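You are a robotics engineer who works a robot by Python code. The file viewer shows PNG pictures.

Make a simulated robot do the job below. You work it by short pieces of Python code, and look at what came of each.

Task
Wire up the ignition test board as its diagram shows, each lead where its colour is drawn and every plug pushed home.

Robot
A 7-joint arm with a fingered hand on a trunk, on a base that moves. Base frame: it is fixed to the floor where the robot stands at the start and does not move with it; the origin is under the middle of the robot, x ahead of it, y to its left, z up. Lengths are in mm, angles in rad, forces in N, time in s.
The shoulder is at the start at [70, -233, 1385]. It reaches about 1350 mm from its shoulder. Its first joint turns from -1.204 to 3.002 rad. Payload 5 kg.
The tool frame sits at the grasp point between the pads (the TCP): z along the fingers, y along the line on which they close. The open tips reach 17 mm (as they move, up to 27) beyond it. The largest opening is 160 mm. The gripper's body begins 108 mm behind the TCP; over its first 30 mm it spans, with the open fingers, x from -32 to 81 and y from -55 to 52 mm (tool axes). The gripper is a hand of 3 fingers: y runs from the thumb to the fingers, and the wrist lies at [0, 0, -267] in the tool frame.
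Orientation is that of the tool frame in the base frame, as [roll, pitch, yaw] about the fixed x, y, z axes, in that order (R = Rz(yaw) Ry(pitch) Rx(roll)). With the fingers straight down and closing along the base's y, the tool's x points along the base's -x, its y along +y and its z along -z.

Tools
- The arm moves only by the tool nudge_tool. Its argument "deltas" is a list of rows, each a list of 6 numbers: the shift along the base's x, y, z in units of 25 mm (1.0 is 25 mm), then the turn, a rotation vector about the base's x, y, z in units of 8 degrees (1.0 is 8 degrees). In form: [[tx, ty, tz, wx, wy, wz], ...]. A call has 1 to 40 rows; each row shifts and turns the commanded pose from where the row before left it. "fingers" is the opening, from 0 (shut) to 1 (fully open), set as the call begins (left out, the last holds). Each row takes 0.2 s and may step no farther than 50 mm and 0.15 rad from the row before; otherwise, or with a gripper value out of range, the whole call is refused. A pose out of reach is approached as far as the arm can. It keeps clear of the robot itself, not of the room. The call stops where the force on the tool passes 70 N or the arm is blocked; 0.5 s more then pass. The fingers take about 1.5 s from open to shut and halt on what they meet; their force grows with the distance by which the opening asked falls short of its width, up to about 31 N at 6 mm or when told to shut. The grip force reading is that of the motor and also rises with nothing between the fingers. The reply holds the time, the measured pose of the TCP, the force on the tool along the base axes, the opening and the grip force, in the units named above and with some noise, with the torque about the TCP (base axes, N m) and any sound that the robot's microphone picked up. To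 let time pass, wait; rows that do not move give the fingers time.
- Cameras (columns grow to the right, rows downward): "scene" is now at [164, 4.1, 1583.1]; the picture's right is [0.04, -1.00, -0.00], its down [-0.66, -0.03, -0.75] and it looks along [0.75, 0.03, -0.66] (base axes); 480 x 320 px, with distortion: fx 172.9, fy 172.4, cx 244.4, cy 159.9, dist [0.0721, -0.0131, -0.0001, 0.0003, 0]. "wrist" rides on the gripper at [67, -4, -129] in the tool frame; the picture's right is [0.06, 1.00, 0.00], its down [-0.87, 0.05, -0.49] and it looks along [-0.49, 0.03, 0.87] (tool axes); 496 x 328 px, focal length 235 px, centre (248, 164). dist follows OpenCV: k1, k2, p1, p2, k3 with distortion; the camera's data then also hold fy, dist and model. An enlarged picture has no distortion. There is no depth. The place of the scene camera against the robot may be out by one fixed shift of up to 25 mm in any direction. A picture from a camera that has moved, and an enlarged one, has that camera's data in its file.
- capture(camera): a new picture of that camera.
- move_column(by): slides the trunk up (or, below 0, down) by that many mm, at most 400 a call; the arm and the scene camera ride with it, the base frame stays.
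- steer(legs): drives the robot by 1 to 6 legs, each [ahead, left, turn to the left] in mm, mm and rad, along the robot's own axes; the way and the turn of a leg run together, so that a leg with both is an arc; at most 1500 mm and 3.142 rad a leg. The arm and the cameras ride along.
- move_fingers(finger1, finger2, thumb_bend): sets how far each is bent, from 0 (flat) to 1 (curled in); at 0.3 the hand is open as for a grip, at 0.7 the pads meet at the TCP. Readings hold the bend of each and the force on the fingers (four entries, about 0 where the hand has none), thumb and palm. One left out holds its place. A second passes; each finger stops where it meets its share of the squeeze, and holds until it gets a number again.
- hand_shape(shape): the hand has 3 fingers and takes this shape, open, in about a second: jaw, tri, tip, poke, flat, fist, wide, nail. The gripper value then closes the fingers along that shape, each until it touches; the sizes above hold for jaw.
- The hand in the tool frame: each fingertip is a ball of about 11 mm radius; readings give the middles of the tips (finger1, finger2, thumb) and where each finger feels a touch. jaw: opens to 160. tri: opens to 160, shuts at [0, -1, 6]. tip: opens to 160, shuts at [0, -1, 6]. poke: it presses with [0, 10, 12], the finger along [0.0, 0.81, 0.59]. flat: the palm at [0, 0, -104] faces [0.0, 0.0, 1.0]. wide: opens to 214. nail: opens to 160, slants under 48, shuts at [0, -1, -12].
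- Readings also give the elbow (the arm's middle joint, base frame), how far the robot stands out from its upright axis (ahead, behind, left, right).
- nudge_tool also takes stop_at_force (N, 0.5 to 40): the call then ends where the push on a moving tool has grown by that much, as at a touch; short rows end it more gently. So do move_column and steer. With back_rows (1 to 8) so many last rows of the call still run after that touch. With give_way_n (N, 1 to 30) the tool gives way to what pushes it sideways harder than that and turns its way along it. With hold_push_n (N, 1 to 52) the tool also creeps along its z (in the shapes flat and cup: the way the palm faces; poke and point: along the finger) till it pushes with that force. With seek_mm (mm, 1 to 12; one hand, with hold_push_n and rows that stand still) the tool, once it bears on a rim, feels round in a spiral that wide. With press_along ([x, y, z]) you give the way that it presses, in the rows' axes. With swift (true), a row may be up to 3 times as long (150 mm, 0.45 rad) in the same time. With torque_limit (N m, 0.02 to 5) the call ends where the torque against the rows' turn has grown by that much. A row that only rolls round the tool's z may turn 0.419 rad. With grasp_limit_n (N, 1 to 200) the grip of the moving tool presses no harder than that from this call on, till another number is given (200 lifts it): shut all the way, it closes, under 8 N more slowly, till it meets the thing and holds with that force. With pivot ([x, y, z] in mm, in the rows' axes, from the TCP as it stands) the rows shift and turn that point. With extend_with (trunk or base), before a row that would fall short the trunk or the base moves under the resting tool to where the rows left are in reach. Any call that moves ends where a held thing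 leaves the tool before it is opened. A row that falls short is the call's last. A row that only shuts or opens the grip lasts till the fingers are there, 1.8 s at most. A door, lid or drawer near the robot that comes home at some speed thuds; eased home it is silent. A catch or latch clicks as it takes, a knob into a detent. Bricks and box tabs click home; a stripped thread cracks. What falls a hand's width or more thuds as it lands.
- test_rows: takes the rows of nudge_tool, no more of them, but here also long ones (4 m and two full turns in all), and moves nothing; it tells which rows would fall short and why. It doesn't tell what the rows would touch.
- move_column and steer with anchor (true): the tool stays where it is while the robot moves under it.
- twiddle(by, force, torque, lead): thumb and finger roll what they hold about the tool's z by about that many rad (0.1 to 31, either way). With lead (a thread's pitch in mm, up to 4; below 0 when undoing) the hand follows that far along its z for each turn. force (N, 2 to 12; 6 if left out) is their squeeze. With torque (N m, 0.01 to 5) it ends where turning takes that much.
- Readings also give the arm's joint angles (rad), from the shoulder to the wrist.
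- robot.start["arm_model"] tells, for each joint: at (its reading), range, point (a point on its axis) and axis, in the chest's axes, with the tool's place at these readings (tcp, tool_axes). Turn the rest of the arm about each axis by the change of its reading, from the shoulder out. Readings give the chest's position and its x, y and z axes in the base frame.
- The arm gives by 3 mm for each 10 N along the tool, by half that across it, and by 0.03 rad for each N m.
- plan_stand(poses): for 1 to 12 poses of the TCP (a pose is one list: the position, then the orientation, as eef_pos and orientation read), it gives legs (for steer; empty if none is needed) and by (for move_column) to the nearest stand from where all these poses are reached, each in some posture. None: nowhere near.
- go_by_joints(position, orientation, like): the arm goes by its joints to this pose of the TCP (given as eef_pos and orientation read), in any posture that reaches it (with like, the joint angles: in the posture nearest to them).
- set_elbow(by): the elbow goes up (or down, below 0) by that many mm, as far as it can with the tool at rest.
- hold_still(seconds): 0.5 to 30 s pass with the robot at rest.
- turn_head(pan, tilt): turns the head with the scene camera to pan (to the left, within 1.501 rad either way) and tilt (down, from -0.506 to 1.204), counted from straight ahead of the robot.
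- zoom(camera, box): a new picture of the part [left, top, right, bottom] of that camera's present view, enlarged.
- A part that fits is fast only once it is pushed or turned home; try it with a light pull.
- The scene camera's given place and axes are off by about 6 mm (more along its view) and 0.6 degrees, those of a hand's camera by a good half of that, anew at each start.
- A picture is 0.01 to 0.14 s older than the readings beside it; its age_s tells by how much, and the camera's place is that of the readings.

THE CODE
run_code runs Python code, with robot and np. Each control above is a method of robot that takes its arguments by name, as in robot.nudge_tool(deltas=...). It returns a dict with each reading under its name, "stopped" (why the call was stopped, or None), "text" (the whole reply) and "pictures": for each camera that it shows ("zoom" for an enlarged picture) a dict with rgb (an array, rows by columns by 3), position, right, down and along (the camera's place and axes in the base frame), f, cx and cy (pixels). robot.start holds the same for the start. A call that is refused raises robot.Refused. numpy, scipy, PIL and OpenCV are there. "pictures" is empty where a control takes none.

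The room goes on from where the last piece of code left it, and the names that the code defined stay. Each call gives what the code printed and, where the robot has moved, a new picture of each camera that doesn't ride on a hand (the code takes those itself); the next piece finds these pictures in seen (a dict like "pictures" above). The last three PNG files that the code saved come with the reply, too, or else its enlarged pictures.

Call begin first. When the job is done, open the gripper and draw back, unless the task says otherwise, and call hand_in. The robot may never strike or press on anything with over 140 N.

Request:
begin()

```text
The code runs in /workdir/runs/start0.
time_s: 0.0
eef_pos: [565.0, 297.8, 1276.2]
orientation: [3.141, 0.001, -3.141]
ft_force: [0.6, 0.9, 1.0]
wrist_torque: [-0.02, -0.01, 0.02]
width: 160.0
grasp_force: 0.0
shape: jaw
bend: [0.3, 0.3, 0.3]
finger forces: [0.0, 0.0, 0.0, 0.0, 0.0, 0.0]
fingertips: [[14.8, 89.5, 7.8], [-14.7, 90.1, 7.3], [0.7, -92.5, 5.3]]
joint angles: [2.182, -0.112, -1.693, 1.684, -1.299, 0.578, 1.838]
elbow: [525.3, -130.4, 1699.1]
trunk travel left (down, up): [-775.0, 165.0]
robot x, y, heading: [1.9, 1.2, -0.006]
stands out: [625.0, 280.0, 401.0, 310.0]
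chest position: [5.5, 0.1, 1384.9]
chest axes: [[1.0, 0.0, -0.0042], [0.0, 1.0, 0.0004], [0.0042, -0.0004, 1.0]]
head pan, tilt: [0.045, 0.717]
at 0 s; pictures: scene
```

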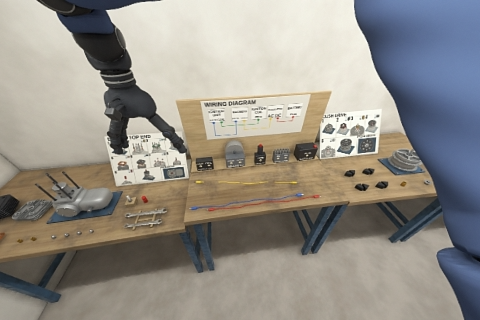

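```python
from PIL import Image
import json
print({k:v for k,v in robot.start.items() if k not in('pictures','text')})
def save(p,name,scale=1):
    im=Image.fromarray(p['rgb'])
    if scale!=1: im=im.resize((int(im.width*scale),int(im.height*scale)),Image.LANCZOS)
    im.save(name)
def cam(p): return {k:(np.round(v,4).tolist() if hasattr(v,'__len__') and not isinstance(v,str) else v) for k,v in p.items() if k!='rgb'}
r=robot.zoom(camera='scene',box=[195,90,315,145]); print(r['text']); p1=r['pictures']['zoom']; print(cam(p1),p1['rgb'].shape); save(p1,'z1.png')
r=robot.zoom(camera='scene',box=[180,130,340,230]); p2=r['pictures']['zoom']; save(p2,'z2.png');print(cam(p2),p2['rgb'].shape)
r=robot.capture(camera='wrist'); p3=r['pictures']['wrist']; save(p3,'w.png');print(cam(p3),p3['rgb'].shape)
```

```text
{'stopped': None, 'time_s': 0.0, 'eef_pos': [565.0, 297.8, 1276.2], 'orientation': [3.141, 0.001, -3.141], 'ft_force': [0.6, 0.9, 1.0], 'wrist_torque': [-0.02, -0.01, 0.02], 'width': 160.0, 'grasp_force': 0.0, 'shape': 'jaw', 'bend': [0.3, 0.3, 0.3], 'finger forces': [0.0, 0.0, 0.0, 0.0, 0.0, 0.0], 'fingertips': [[14.8, 89.5, 7.8], [-14.7, 90.1, 7.3], [0.7, -92.5, 5.3]], 'joint angles': [2.182, -0.112, -1.693, 1.684, -1.299, 0.578, 1.838], 'elbow': [525.3, -130.4, 1699.1], 'trunk travel left (down, up)': [-775.0, 165.0], 'robot x, y, heading': [1.9, 1.2, -0.006], 'stands out': [625.0, 280.0, 401.0, 310.0], 'chest position': [5.5, 0.1, 1384.9], 'chest axes': [[1.0, 0.0, -0.0042], [0.0, 1.0, 0.0004], [0.0042, -0.0004, 1.0]], 'head pan, tilt': [0.045, 0.717], 'arm_model': {'at': [2.18201, -0.11222, -1.69279, 1.68337, -1.29783, 0.57701, 1.83836], 'range': [[-1.15192, 2.96706], [-0.40143, 2.56563], [-2.56563, 2.56563], [0.03491, 2.51327], [-1.46608, 1.46608], [-2.00713, 2.00713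], [-3.00197, 3.00197]], 'point': [[64.2, -144.7, 0.9], [64.2, -232.6, 0.9], [200.9, -213.7, 97.6], [519.1, -132.4, 316.9], [502.1, 286.3, 241.2], [552.3, 299.9, 162.6], [552.7, 299.9, 107.6]], 'axis': [[0.0, -1.0, 0.0004], [0.5773, -0.0004, -0.8166], [0.8114, 0.1122, 0.5736], [-0.5841, 0.1213, 0.8026], [0.804, 0.2223, 0.5515], [-0.2649, 0.9643, -0.0025], [0.0075, -0.0006, -1.0]], 'slides': [False, False, False, False, False, False, False], 'tcp': [554.3, 299.8, -104.1], 'tool_axes': [[-1.0, -0.0005, -0.0075], [-0.0005, 1.0, -0.0006], [0.0075, -0.0006, -1.0]]}}
4.04 times; it has an f, cx and cy of its own
{'position': [164.0, 4.1, 1583.1], 'right': [0.045, -0.999, -0.0006], 'down': [-0.6604, -0.0293, -0.7503], 'along': [0.7496, 0.0342, -0.6611], 'f': 698.2, 'cx': 198.2, 'cy': 329.7, 'age_s': 0.109} (320, 480, 3)
{'position': [164.0, 4.1, 1583.1], 'right': [0.045, -0.999, -0.0006], 'down': [-0.6604, -0.0293, -0.7503], 'along': [0.7496, 0.0342, -0.6611], 'f': 527.4, 'cx': 194.4, 'cy': 99.4, 'age_s': 0.109} (320, 480, 3)
{'position': [499.5, 293.4, 1403.8], 'right': [-0.0626, 0.998, 0.0001], 'down': [0.8697, 0.0545, 0.4906], 'along': [0.4897, 0.0307, -0.8714], 'f': 235.3, 'cx': 248.0, 'cy': 164.0, 'age_s': 0.11} (328, 496, 3)
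at 0 s; pictures: z1.png, z2.png, w.png
```

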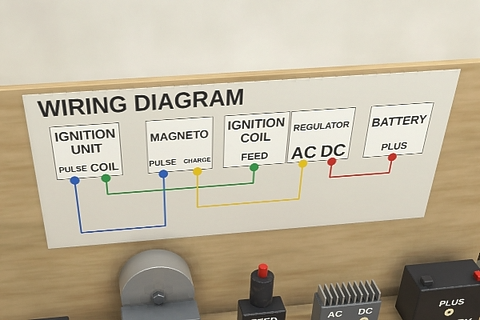

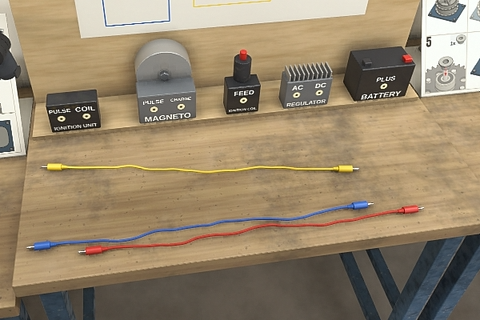

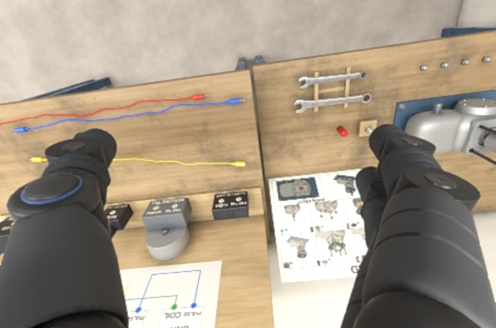

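```python
def Z(camera,box,name,scale=1):
    r=robot.zoom(camera=camera,box=box); p=r['pictures']['zoom']; save(p,name,scale); return p
pa=Z('scene',[0,130,200,270],'z1.png',2)
pb=Z('scene',[300,100,450,230],'z2.png',2)
pc=Z('scene',[185,130,275,190],'z3.png',2)
```

```text
at 0 s; pictures: z1.png, z2.png, z3.png
```

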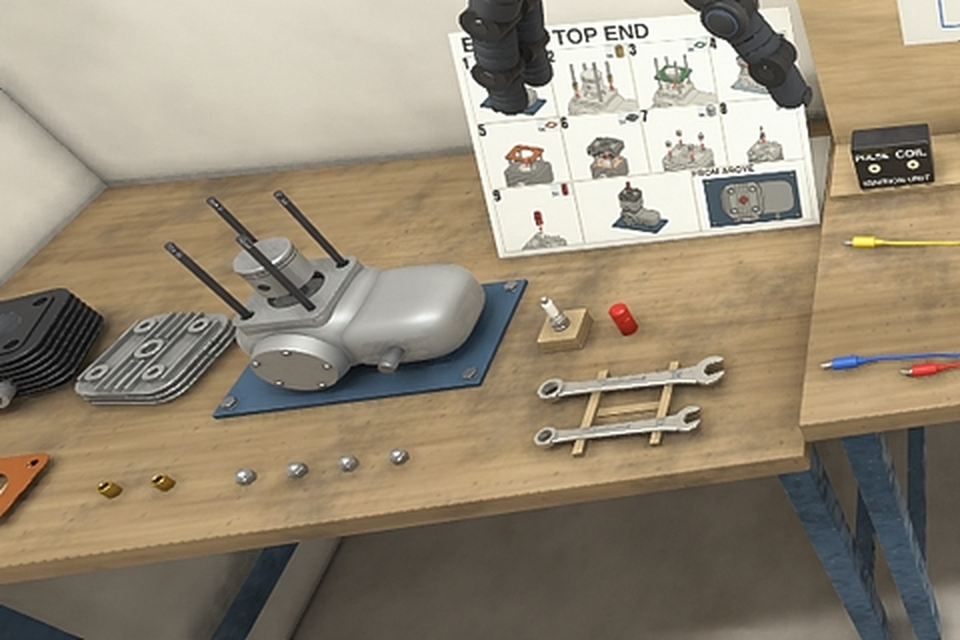

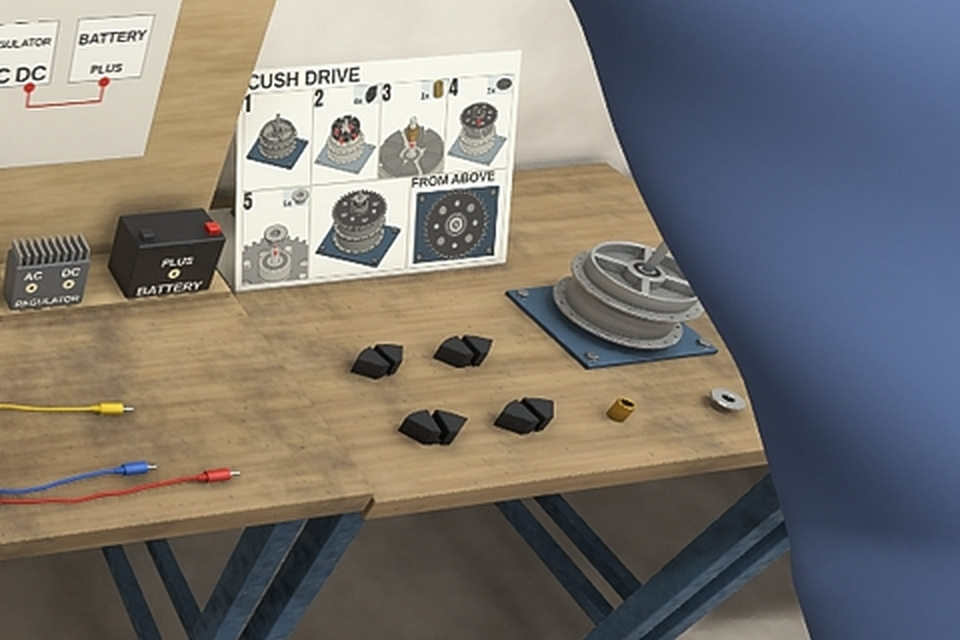

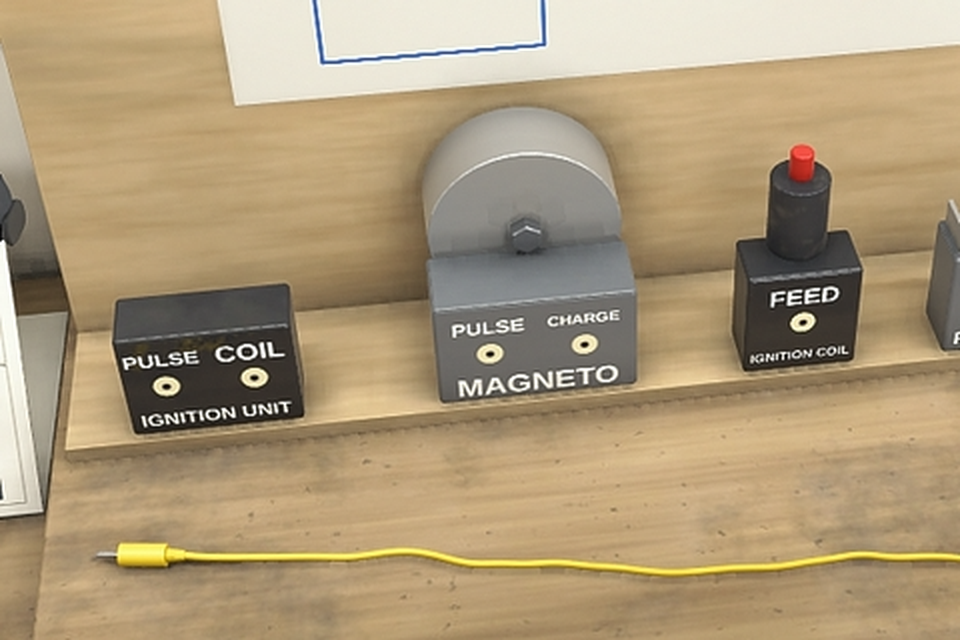

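```python
ims=[]
for pan,tilt in [(1.2,0.7),(0.6,0.9),(0,1.1),(-0.6,0.9),(-1.2,0.7),(0,0.3)]:
    r=robot.turn_head(pan=pan,tilt=tilt)
    p=r['pictures'].get('scene') or robot.capture(camera='scene')['pictures']['scene']
    ims.append(p['rgb'])
M=np.vstack([np.hstack(ims[:3]),np.hstack(ims[3:])])
Image.fromarray(M).save('m.png')
r=robot.turn_head(pan=0,tilt=0.717)
print(r['text'])
```

```text
time_s: 10.4
eef_pos: [565.2, 297.8, 1276.2]
orientation: [3.141, -0.001, -3.141]
ft_force: [0.2, -0.1, 0.4]
wrist_torque: [0.02, 0.02, 0.03]
width: 160.0
grasp_force: 0.1
shape: jaw
bend: [0.3, 0.3, 0.3]
finger forces: [0.0, 0.0, 0.0, 0.0, 0.0, 0.0]
fingertips: [[14.8, 89.5, 7.8], [-14.7, 90.1, 7.3], [0.7, -92.5, 5.3]]
joint angles: [2.182, -0.112, -1.693, 1.682, -1.299, 0.578, 1.838]
elbow: [525.3, -130.4, 1699.1]
trunk travel left (down, up): [-775.0, 165.0]
robot x, y, heading: [1.9, 1.2, -0.006]
stands out: [626.0, 280.0, 401.0, 310.0]
chest position: [5.5, 0.1, 1384.9]
chest axes: [[1.0, 0.0, -0.0042], [0.0, 1.0, 0.0004], [0.0042, -0.0004, 1.0]]
head pan, tilt: [0.002, 0.717]
at 10 s; pictures: scene, m.png
```

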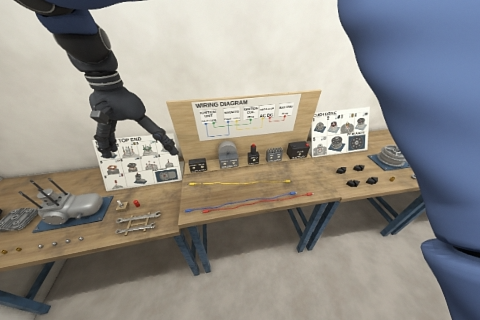

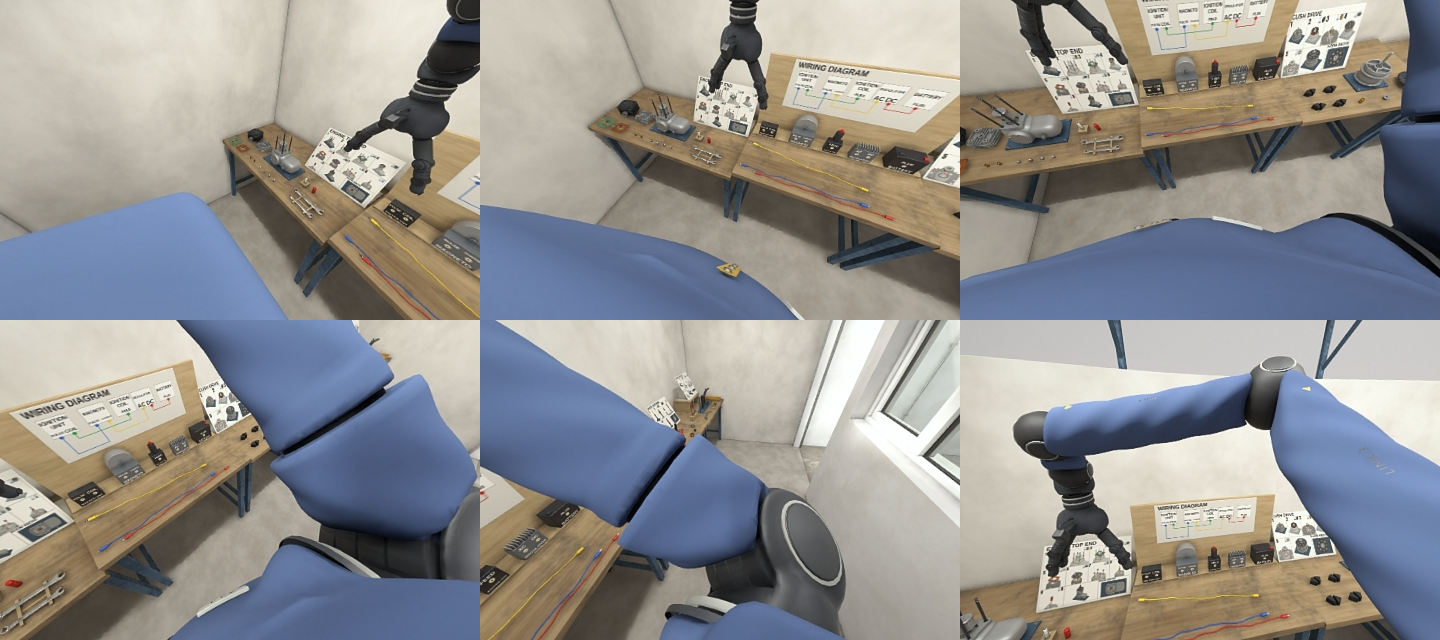

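```python
robot.turn_head(pan=0.8,tilt=0.7)
pa=Z('scene',[130,100,280,200],'z1.png',2)
robot.turn_head(pan=-1.2,tilt=0.5)
r=robot.capture(camera='scene'); save(r['pictures']['scene'],'z2.png',2)
robot.turn_head(pan=0,tilt=0.9)
pa=Z('scene',[110,150,380,300],'z3.png',2)
```

```text
at 16 s; pictures: scene, z1.png, z2.png, z3.png
```

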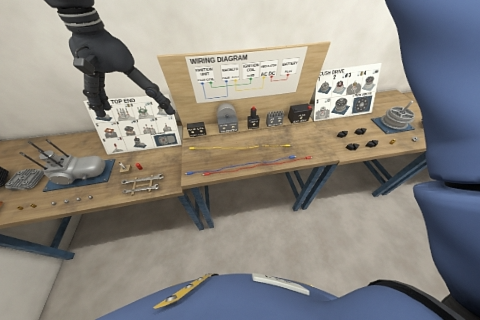

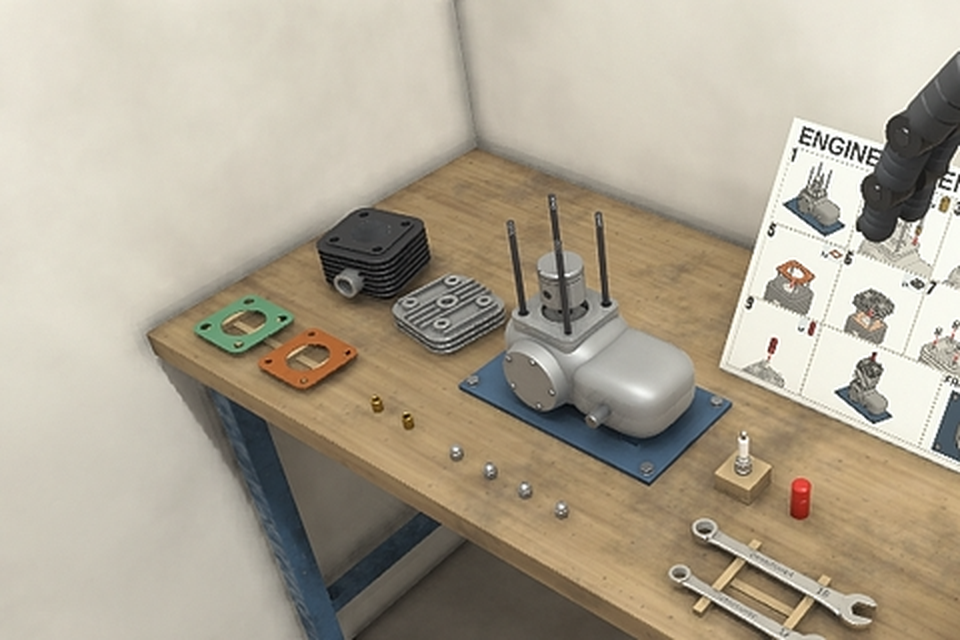

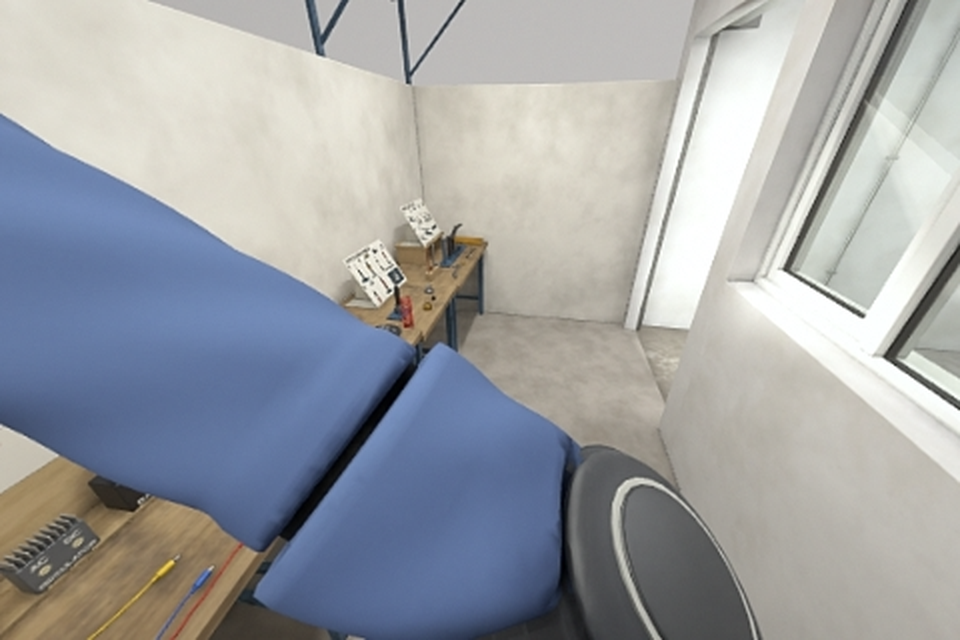

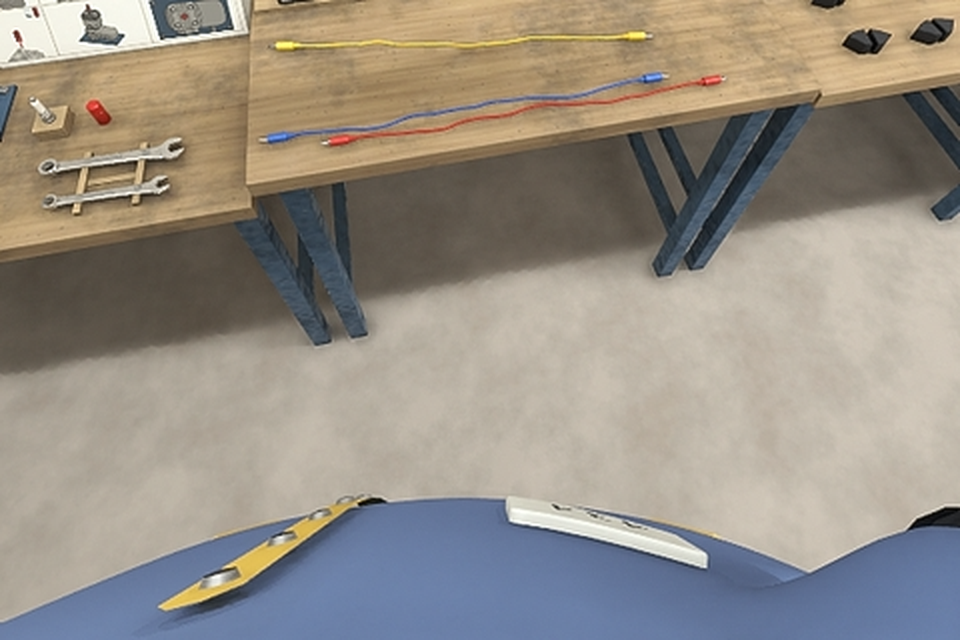

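```python
robot.turn_head(pan=-1.2,tilt=0.5)
pa=Z('scene',[165,95,260,180],'z1.png',2)
pa=Z('scene',[190,100,250,150],'z2.png',2)
robot.turn_head(pan=0,tilt=0.717)
pa=Z('scene',[190,95,310,145],'z3.png',2)
```

```text
at 20 s; pictures: scene, z1.png, z2.png, z3.png
```

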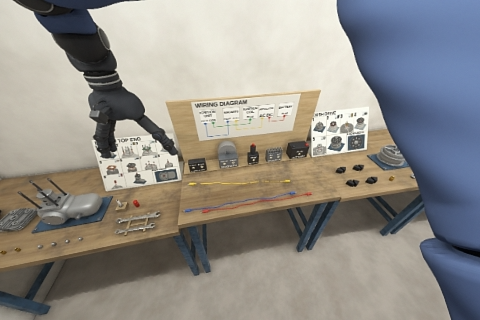

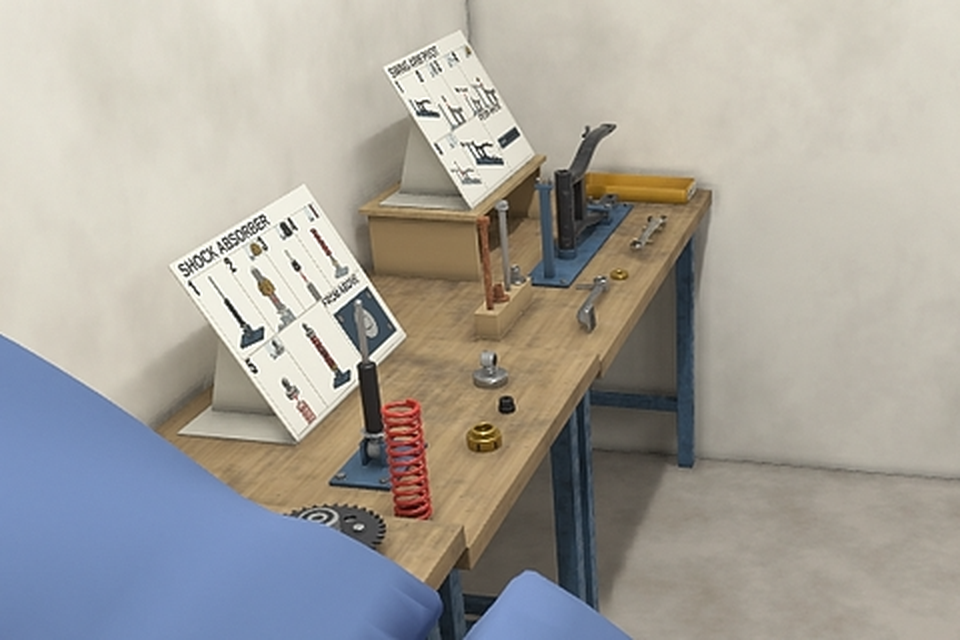

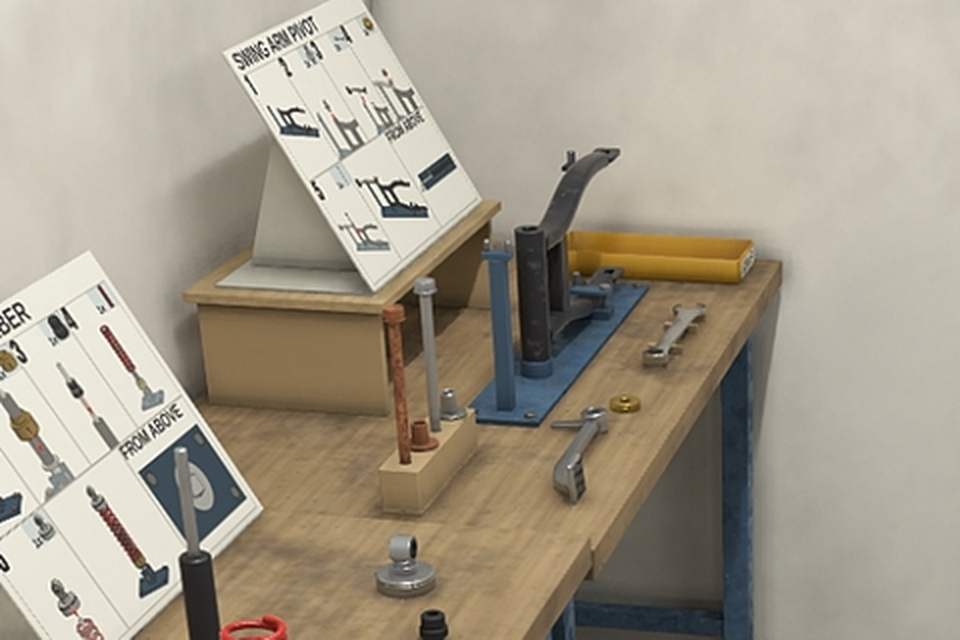

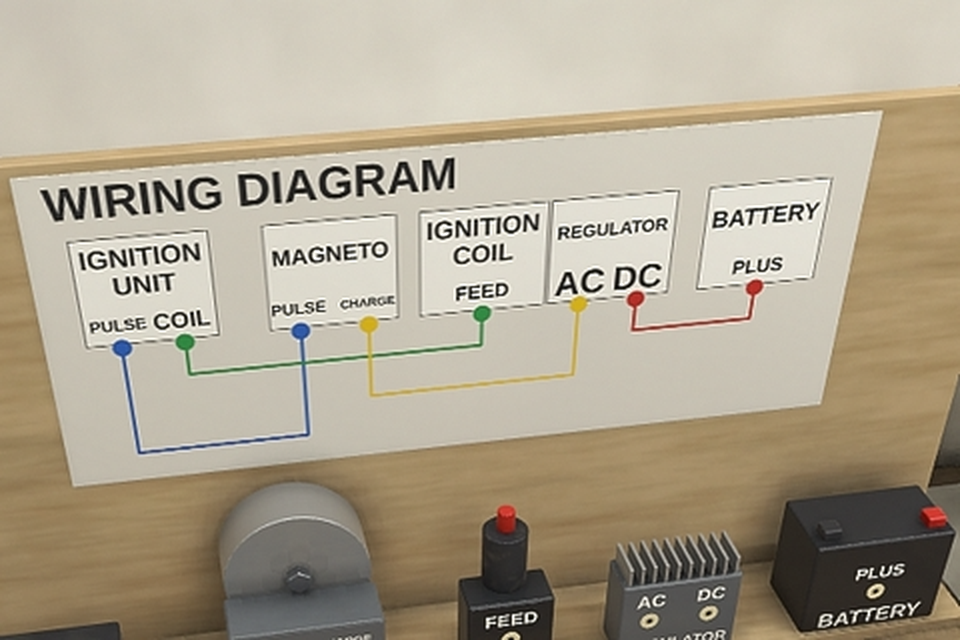

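```python
import cv2
from scipy.spatial.transform import Rotation as Rot
def ray(p,u,v):
    if p.get('dist') is not None and np.any(p['dist']):
        K=np.array([[p['f'],0,p['cx']],[0,p.get('fy',p['f']),p['cy']],[0,0,1]],float)
        x,y=cv2.undistortPoints(np.array([[[u,v]]],float),K,np.array(p['dist'],float))[0,0]
    else:
        x=(u-p['cx'])/p['f']; y=(v-p['cy'])/p['f']
    d=np.array(p['right'])*x+np.array(p['down'])*y+np.array(p['along'])
    return np.array(p['position'],float),d/np.linalg.norm(d)
def tri(obs):
    A=np.zeros((3,3));b=np.zeros(3);rs=[ray(*o) for o in obs]
    for o,d in rs:
        M=np.eye(3)-np.outer(d,d);A+=M;b+=M@o
    X=np.linalg.solve(A,b)
    return X,[round(float(np.linalg.norm(np.cross(X-o,d))),1) for o,d in rs]
def onz(p,u,v,z):
    o,d=ray(p,u,v); return o+d*(z-o[2])/d[2]
def proj(p,X):
    d=np.array(X,float)-np.array(p['position']); z=d@np.array(p['along'])
    return np.array([p['cx']+p['f']*(d@np.array(p['right']))/z,p['cy']+p['f']*(d@np.array(p['down']))/z])
np.set_printoptions(precision=1,suppress=True)
print('blueL',tri([(p2,41,246),(p3,235,101)]))
print('redL',tri([(p2,94,250),(p3,197,97)]))
print('yelL',tri([(p2,55,167),(p3,240,164)]))
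print('yelR',tri([(p2,346,168),(p3,37,160)]))
print('blueR',tri([(p2,360,205),(p3,22,129)]))
print('IU pulse',tri([(p2,61,118),(p3,239,205)]))
print('mag pulse',tri([(p2,153,109),(p3,176,208)]))
```

```text
blueL (array([644. , 274.2, 834.2]), [4.4, 4.4])
redL (array([637.9, 184.7, 839.9]), [5.2, 5.2])
yelL (array([817.1, 294.1, 832.3]), [5.1, 5.1])
yelR (array([ 829.1, -248.6,  846.3]), [6.4, 6.4])
blueR (array([ 745.4, -258.8,  842.4]), [4.2, 4.2])
IU pulse (array([923.1, 299.4, 868.8]), [12.2, 12.2])
mag pulse (array([941.5, 119.6, 878.8]), [8.0, 8.0])
at 20 s; pictures: none, as the robot has not moved
```

```python
for n,(u,v) in dict(IUp=(61,118),IUc=(87,115),Mp=(153,109),Mc=(181,106),feed=(243,100),AC=(296,95),DC=(320,93),plus=(383,86)).items():
    print(n,onz(p2,u,v,880))
print('edge',onz(p2,14,287,835),onz(p2,478,226,835))
last={}
def upd(r):
    global last
    last=r; return r
def P(): return np.array(last['eef_pos'],float)
def RR(): return Rot.from_euler('xyz',last['orientation'])
def brief(r=None,extra=()):
    r=r or last
    print('t',r['time_s'],'pos',r['eef_pos'],'ori',r['orientation'],'F',r['ft_force'],'w',r['width'],'g',r['grasp_force'],'stop',r['stopped'],*[f"{k}={r.get(k)}" for k in extra])
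def nudge(rows,**kw):
    return upd(robot.nudge_tool(deltas=[[float(x) for x in row] for row in rows],**kw))
def rows_to(pos=None,R=None,step=30,astep=0.12,p0=None,R0=None):
    p0=P() if p0 is None else np.array(p0,float); R0=RR() if R0 is None else R0
    d=np.zeros(3) if pos is None else np.array(pos,float)-p0
    w=np.zeros(3) if R is None else (R*R0.inv()).as_rotvec()
    n=int(max(1,np.ceil(np.linalg.norm(d)/step),np.ceil(np.linalg.norm(w)/astep)))
    return [list(d/n/25)+list(w/n/np.radians(8))]*n
def goto(pos=None,R=None,step=30,astep=0.12,**kw):
    rows=rows_to(pos,R,step,astep)
    while rows:
        r=nudge(rows[:40],**kw); rows=rows[40:]
        if r['stopped']: print('STOPPED',r['stopped']); break
    return r
def W(name=None,scale=2):
    p=robot.capture(camera='wrist')['pictures']['wrist']
    if name: save(p,name,scale)
    return p
ims=[]
for sh in ['tip','nail']:
    upd(robot.hand_shape(shape=sh)); 
    for f in [0.25,0.1,0.0]:
        r=nudge([[0]*6]*5,fingers=f); brief(r,['fingertips','bend']); ims.append(W()['rgb'])
print(list(r['pictures'].keys()))
M=np.vstack([np.hstack(ims[:3]),np.hstack(ims[3:])])
Image.fromarray(M).save('m.png')
```

```text
IUp [895.2 296.5 880. ]
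IUc [905.9 247.8 880. ]
Mp [928.9 120.9 880. ]
Mc [940.2  66.2 880. ]
feed [963.7 -57.4 880. ]
AC [ 983.9 -165.5  880. ]
DC [ 992.4 -215.1  880. ]
plus [1020.6 -348.7  880. ]
edge [566.6 298.8 835. ] [ 711.  -449.3  835. ]
t 24.6 pos [564.6, 299.1, 1277.4] ori [3.141, -0.001, -3.141] F [-0.4, 0.5, -0.2] w 40.7 g 0.0 stop None fingertips=[[14.9, 29.8, 6.0], [-14.7, 29.6, 5.6], [0.5, -32.1, 5.6]] bend=[0.6, 0.6, 0.6]
t 26.6 pos [564.7, 299.1, 1277.4] ori [3.141, -0.001, -3.141] F [-0.6, -0.1, 0.5] w 16.3 g 0.0 stop None fingertips=[[15.0, 18.5, 5.9], [-15.9, 18.2, 5.5], [-0.6, -20.3, 5.1]] bend=[0.66, 0.66, 0.66]
t 28.7 pos [564.7, 299.1, 1277.4] ori [3.141, -0.001, -3.141] F [0.1, 0.0, -0.4] w 0.0 g 31.3 stop None fingertips=[[15.0, 2.4, 5.0], [-14.8, 2.7, 5.2], [0.2, -5.5, 2.8]] bend=[0.73, 0.73, 0.71]
t 33.9 pos [564.7, 299.1, 1277.4] ori [3.141, -0.001, -3.141] F [-0.2, -0.2, 0.5] w 39.9 g 0.1 stop None fingertips=[[15.0, 30.2, -12.3], [-14.9, 30.2, -12.0], [0.1, -32.1, -14.1]] bend=[0.65, 0.65, 0.5]
t 36.1 pos [564.7, 299.1, 1277.4] ori [3.141, -0.001, -3.141] F [-0.1, -0.1, 1.0] w 15.9 g 0.0 stop None fingertips=[[15.0, 18.7, -11.9], [-15.3, 18.1, -11.8], [0.0, -20.2, -13.2]] bend=[0.72, 0.72, 0.57]
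t 38.2 pos [564.7, 299.1, 1277.4] ori [3.141, -0.001, -3.141] F [-1.1, 0.8, 1.1] w 0.0 g 30.8 stop None fingertips=[[15.8, 4.4, -12.5], [-14.7, 4.3, -13.2], [0.6, -6.4, -14.7]] bend=[0.77, 0.77, 0.85]
[]
at 39 s; pictures: scene, m.png
```

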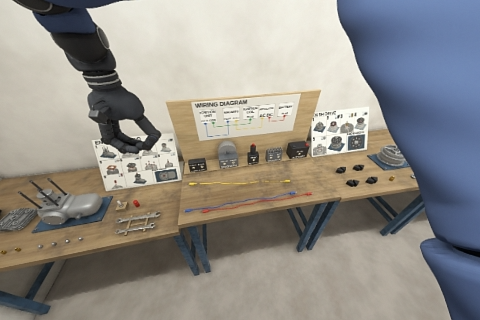

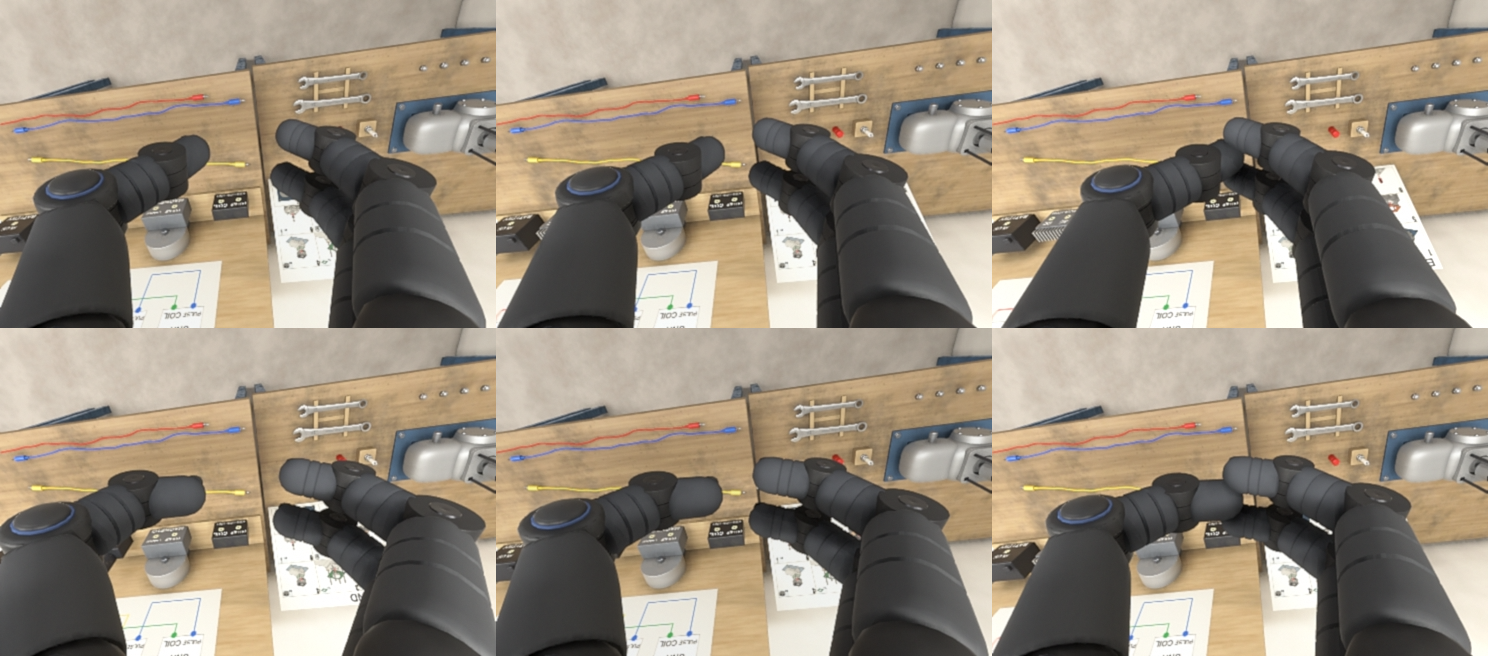

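```python
upd(robot.hand_shape(shape='jaw'))
r=upd(robot.steer(legs=[[0,0,0.195],[120,0,0]])); print(r['text'])
pw=W('w.png')
```

```text
time_s: 44.3
eef_pos: [609.9, 424.2, 1278.2]
orientation: [3.141, 0.002, -2.95]
ft_force: [0.5, 0.0, 0.3]
wrist_torque: [0.02, -0.05, -0.02]
width: 159.5
grasp_force: 0.1
shape: jaw
bend: [0.3, 0.3, 0.3]
finger forces: [0.0, 0.0, 0.0, 0.1, 0.0, 0.1]
fingertips: [[15.0, 89.7, 7.1], [-15.1, 90.1, 6.9], [-0.1, -92.0, 5.0]]
joint angles: [2.185, -0.112, -1.688, 1.688, -1.299, 0.578, 1.843]
elbow: [660.0, -7.1, 1700.6]
trunk travel left (down, up): [-775.0, 165.0]
robot x, y, heading: [114.1, 25.9, 0.194]
stands out: [620.0, 280.0, 401.0, 310.0]
chest position: [122.4, 23.0, 1384.6]
chest axes: [[0.9817, 0.1902, -0.0028], [-0.1902, 0.9817, 0.0004], [0.0028, 0.0001, 1.0]]
head pan, tilt: [-0.002, 0.717]
at 44 s; pictures: scene, w.png
```

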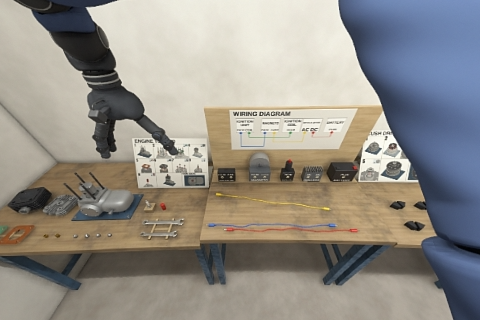

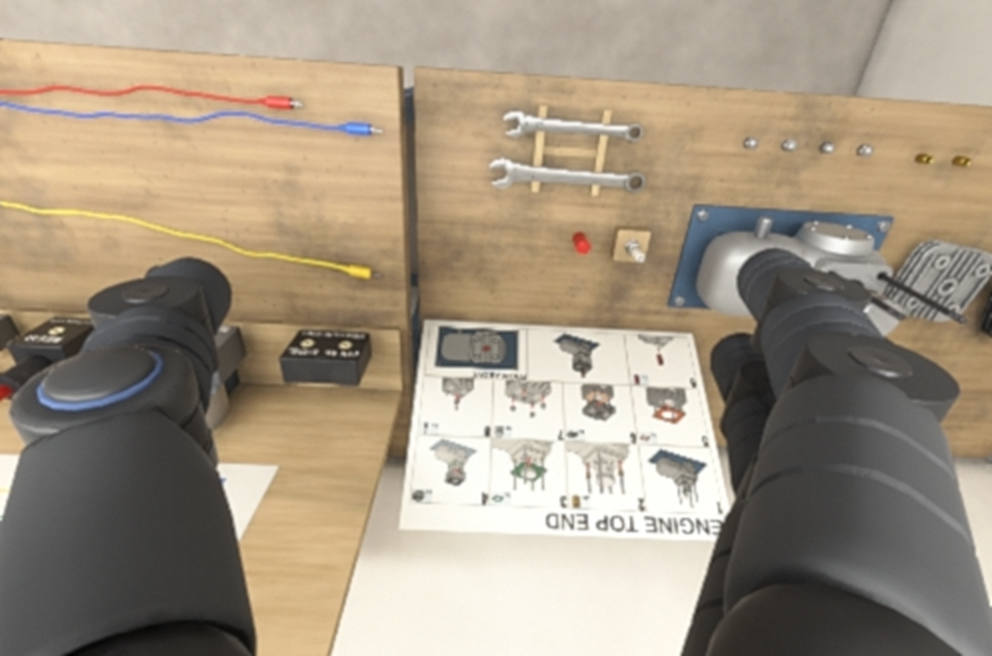

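```python
A=0.19
def Rb(): return Rot.from_euler('z',A)
def B(n,t,z): return Rb().apply([n,t,z])
def toB(X): return Rb().inv().apply(X)
Rdown=Rot.from_euler('xyz',[np.pi,0,np.pi])
def RT(yaw=0,lean=0):
    # yaw relative to the board; lean>0: fingers point toward tool -x (forward), wrist leans back
    return Rot.from_euler('z',A+yaw)*Rot.from_euler('y',-lean)*Rdown
print(toB(P()), RT(0,0.3).apply([0,0,1]))
goto(B(760,100,1100),RT(0,0)); brief()
goto(B(780,100,980),RT(0,0)); brief(extra=['joint angles','elbow'])
S={}
S['a']=W('w1.png')
goto(B(780,-60,980),RT(0,0)); S['b']=W('w2.png');brief()
goto(B(780,-220,980),RT(0,0)); S['c']=W('w3.png');brief(extra=['joint angles','elbow'])
```

```text
[ 679.   301.4 1278.2] [ 0.3  0.1 -1. ]
t 47.3 pos [732.7, 238.5, 1100.5] ori [3.14, -0.001, -2.949] F [0.5, -0.7, 0.1] w 159.5 g 0.1 stop None
t 48.8 pos [746.3, 246.0, 980.1] ori [3.141, -0.003, -2.949] F [0.0, 0.2, 0.4] w 159.5 g 0.0 stop None joint angles=[1.887, 0.133, -2.068, 1.859, -1.052, 0.176, 1.693] elbow=[767.3, -132.1, 1542.9]
t 50.4 pos [776.5, 87.5, 978.8] ori [3.14, 0.0, -2.955] F [-0.7, -0.9, 0.1] w 159.5 g 0.0 stop None
t 52.2 pos [808.7, -64.8, 981.1] ori [-3.138, -0.001, -2.959] F [0.4, 0.0, -0.5] w 159.5 g 0.1 stop None joint angles=[1.967, 0.672, -2.217, 2.068, -1.094, 0.087, 1.325] elbow=[716.5, -430.4, 1538.1]
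at 52 s; pictures: scene, w1.png, w2.png, w3.png
```

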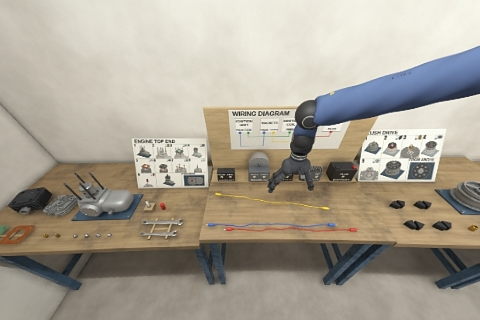

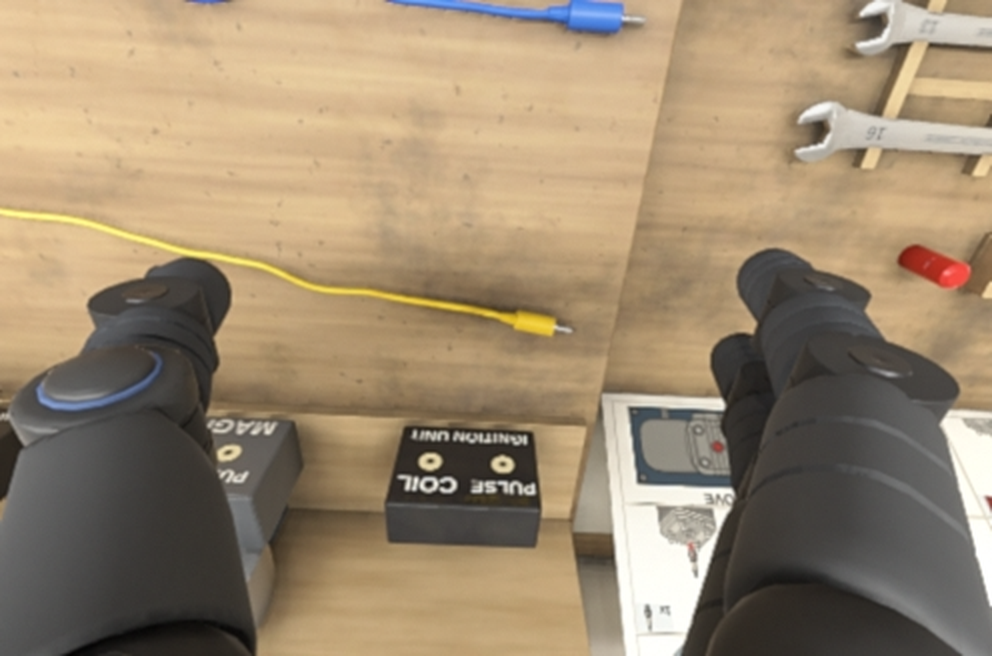

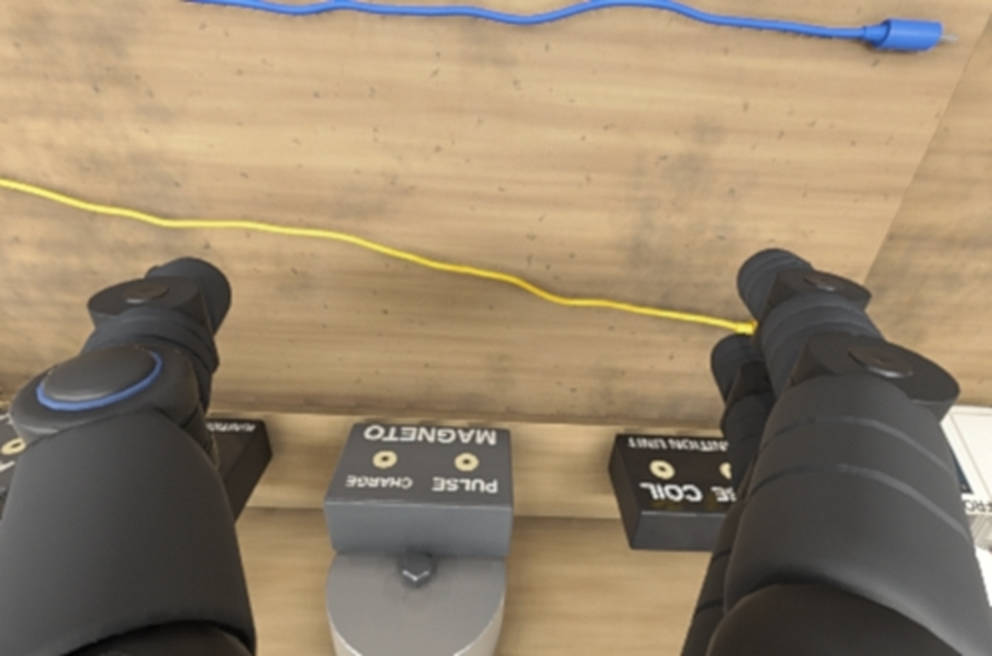

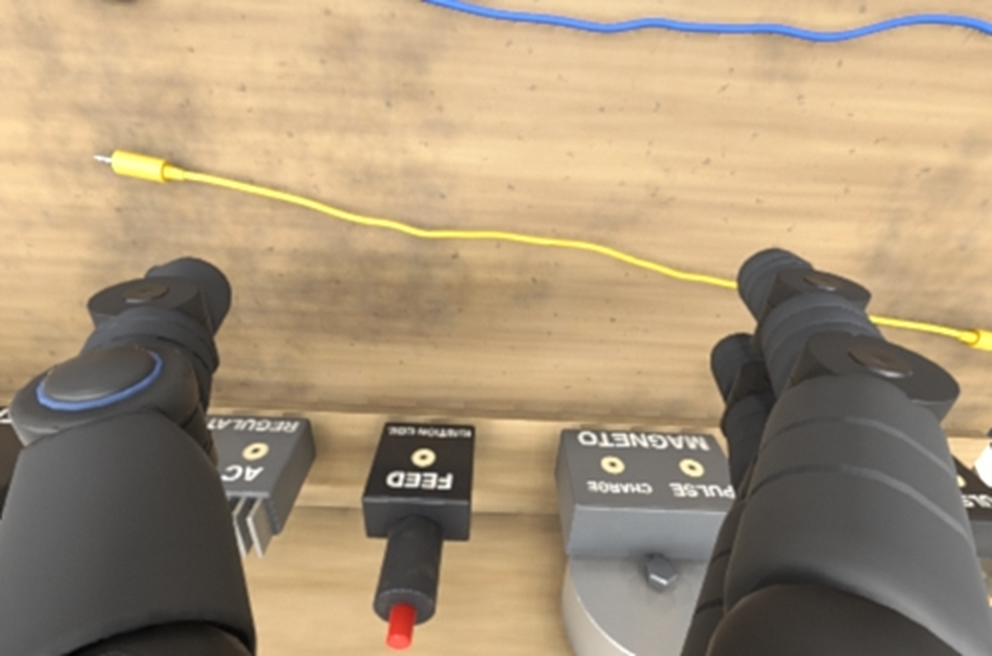

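```python
goto(B(780,-380,980),RT(0,0)); S['d']=W('w1.png');brief()
goto(B(780,-500,980),RT(0,0)); S['e']=W('w2.png');brief(extra=['joint angles','elbow'])
def T2(*obs):
    X,e=tri([(S[k],u/2,v/2) for k,u,v in obs]); return toB(X),e
print('IUc',T2(('a',430,462),('b',661,469)))
print('Mp',T2(('a',227,453),('b',466,462),('c',691,468)))
print('Mc',T2(('b',384,459),('c',613,465)))
print('blue pin base',T2(('a',623,19),('b',941,36)))
print('yellow boot',T2(('a',500,316),('b',735,327),('c',958,335)))
```

```text
t 54.0 pos [838.0, -224.9, 977.3] ori [-3.138, -0.003, -2.948] F [-0.4, 0.2, 0.3] w 159.5 g 0.1 stop None
t 55.6 pos [861.5, -344.1, 979.8] ori [3.137, 0.005, -2.947] F [-0.1, -0.7, -0.1] w 159.5 g 0.0 stop None joint angles=[2.0, 1.131, -2.244, 1.925, -1.241, 0.063, 0.744] elbow=[570.6, -631.9, 1479.9]
IUc (array([957.6,  66.1, 867.3]), [0.9, 0.9])
Mp (array([953.9, -71.4, 871.7]), [0.6, 0.8, 0.4])
Mc (array([ 950.2, -127.3,  875.5]), [0.2, 0.2])
blue pin base (array([688.5, 159.3, 828.1]), [0.4, 0.4])
yellow boot (array([861.9, 108.9, 825.9]), [0.3, 0.7, 0.5])
at 56 s; pictures: scene, w1.png, w2.png
```

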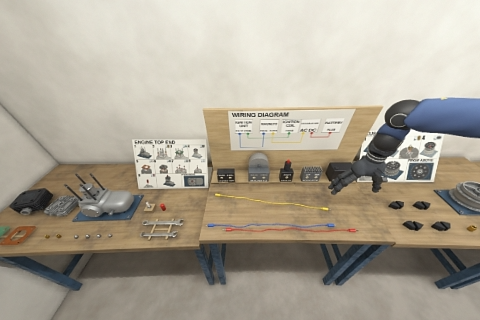

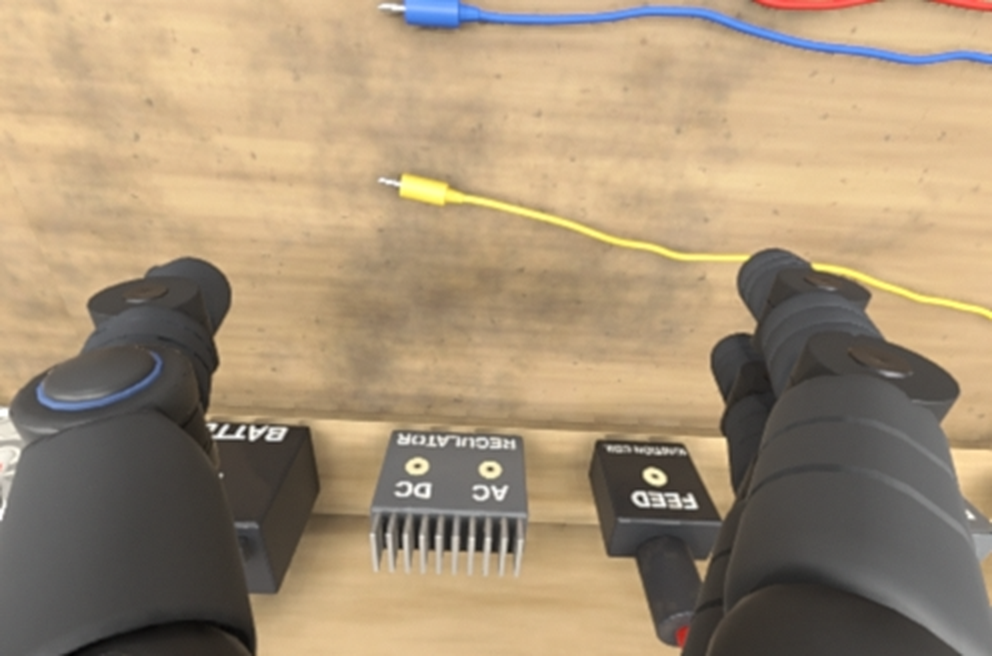

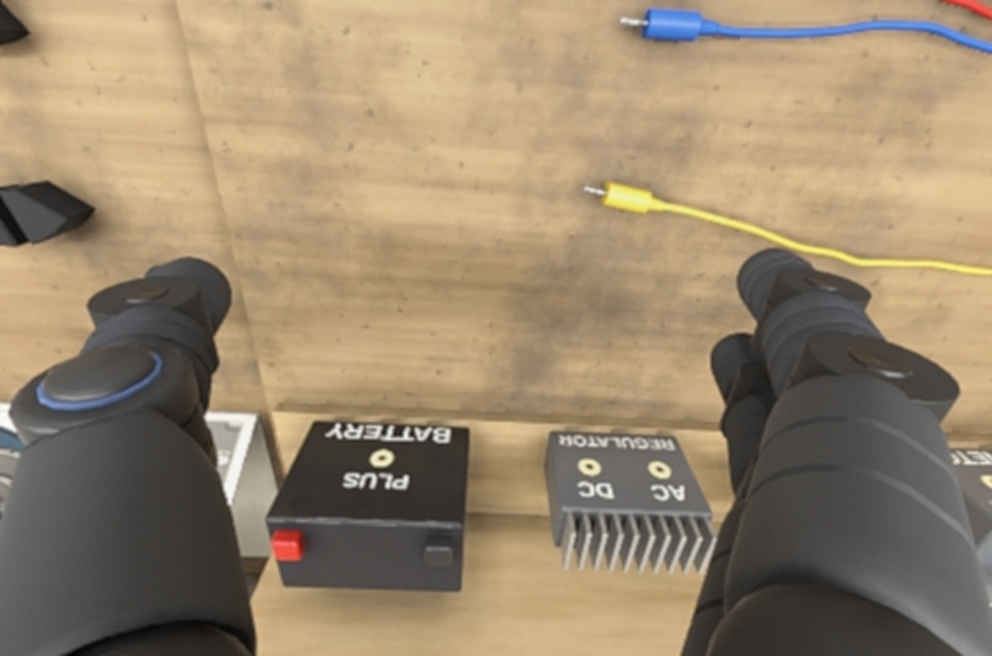

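```python
print('feed',T2(('c',422,457),('d',654,476)))
print('AC',T2(('c',255,451),('d',490,470),('e',659,470)))
print('DC',T2(('d',417,466),('e',590,467)))
print('Y tip',T2(('c',95,158),('d',379,181),('e',584,188)))
print('Y front',T2(('c',113,161),('d',402,185),('e',605,194)))
print('Y rear',T2(('c',165,171),('d',446,194),('e',650,202)))
print('Y boot',T2(('c',184,175),('d',463,198),('e',667,207)))
def still(s=0.5): return upd(robot.hold_still(seconds=s))
def zoomat(X,half=30,p=None,camera='wrist'):
    p=p or W()
    u,v=proj(p,X); h,w=p['rgb'].shape[:2]; hv=half*h/w
    if not(5<u<w-5 and 5<v<h-5): return None
    u=np.clip(u,half,w-half); v=np.clip(v,hv,h-hv)
    return robot.zoom(camera=camera,box=[float(u-half),float(v-hv),float(u+half),float(v+hv)])['pictures']['zoom']
still()
p=W()
z1=zoomat(B(783,-430,830),45,p); save(z1,'z1.png',2); print(cam(z1))
z2=zoomat(B(950,-420,875),45,p); save(z2,'z2.png',2)
```

```text
feed (array([ 957.4, -258.5,  868.9]), [0.1, 0.1])
AC (array([ 958. , -373.3,  869.9]), [0.2, 0.6, 0.4])
DC (array([ 954. , -423.7,  873.7]), [0.1, 0.1])
Y tip (array([ 776.3, -449. ,  827.1]), [0.8, 0.8, 0.9])
Y front (array([ 777.3, -436.2,  830.2]), [0.1, 0.3, 0.2])
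Y rear (array([ 780.9, -409.4,  829.6]), [0.8, 1.3, 0.8])
Y boot (array([ 782.7, -399. ,  829.9]), [0.9, 1.7, 1.0])
{'position': [795.0, -362.2, 1108.7], 'right': [-0.2519, 0.9678, 0.0027], 'down': [0.8398, 0.2172, 0.4975], 'along': [0.4809, 0.1276, -0.8675], 'f': 1294.7, 'cx': -77.8, 'cy': 503.6, 'age_s': 0.113}
at 56 s; pictures: scene, z1.png, z2.png
```

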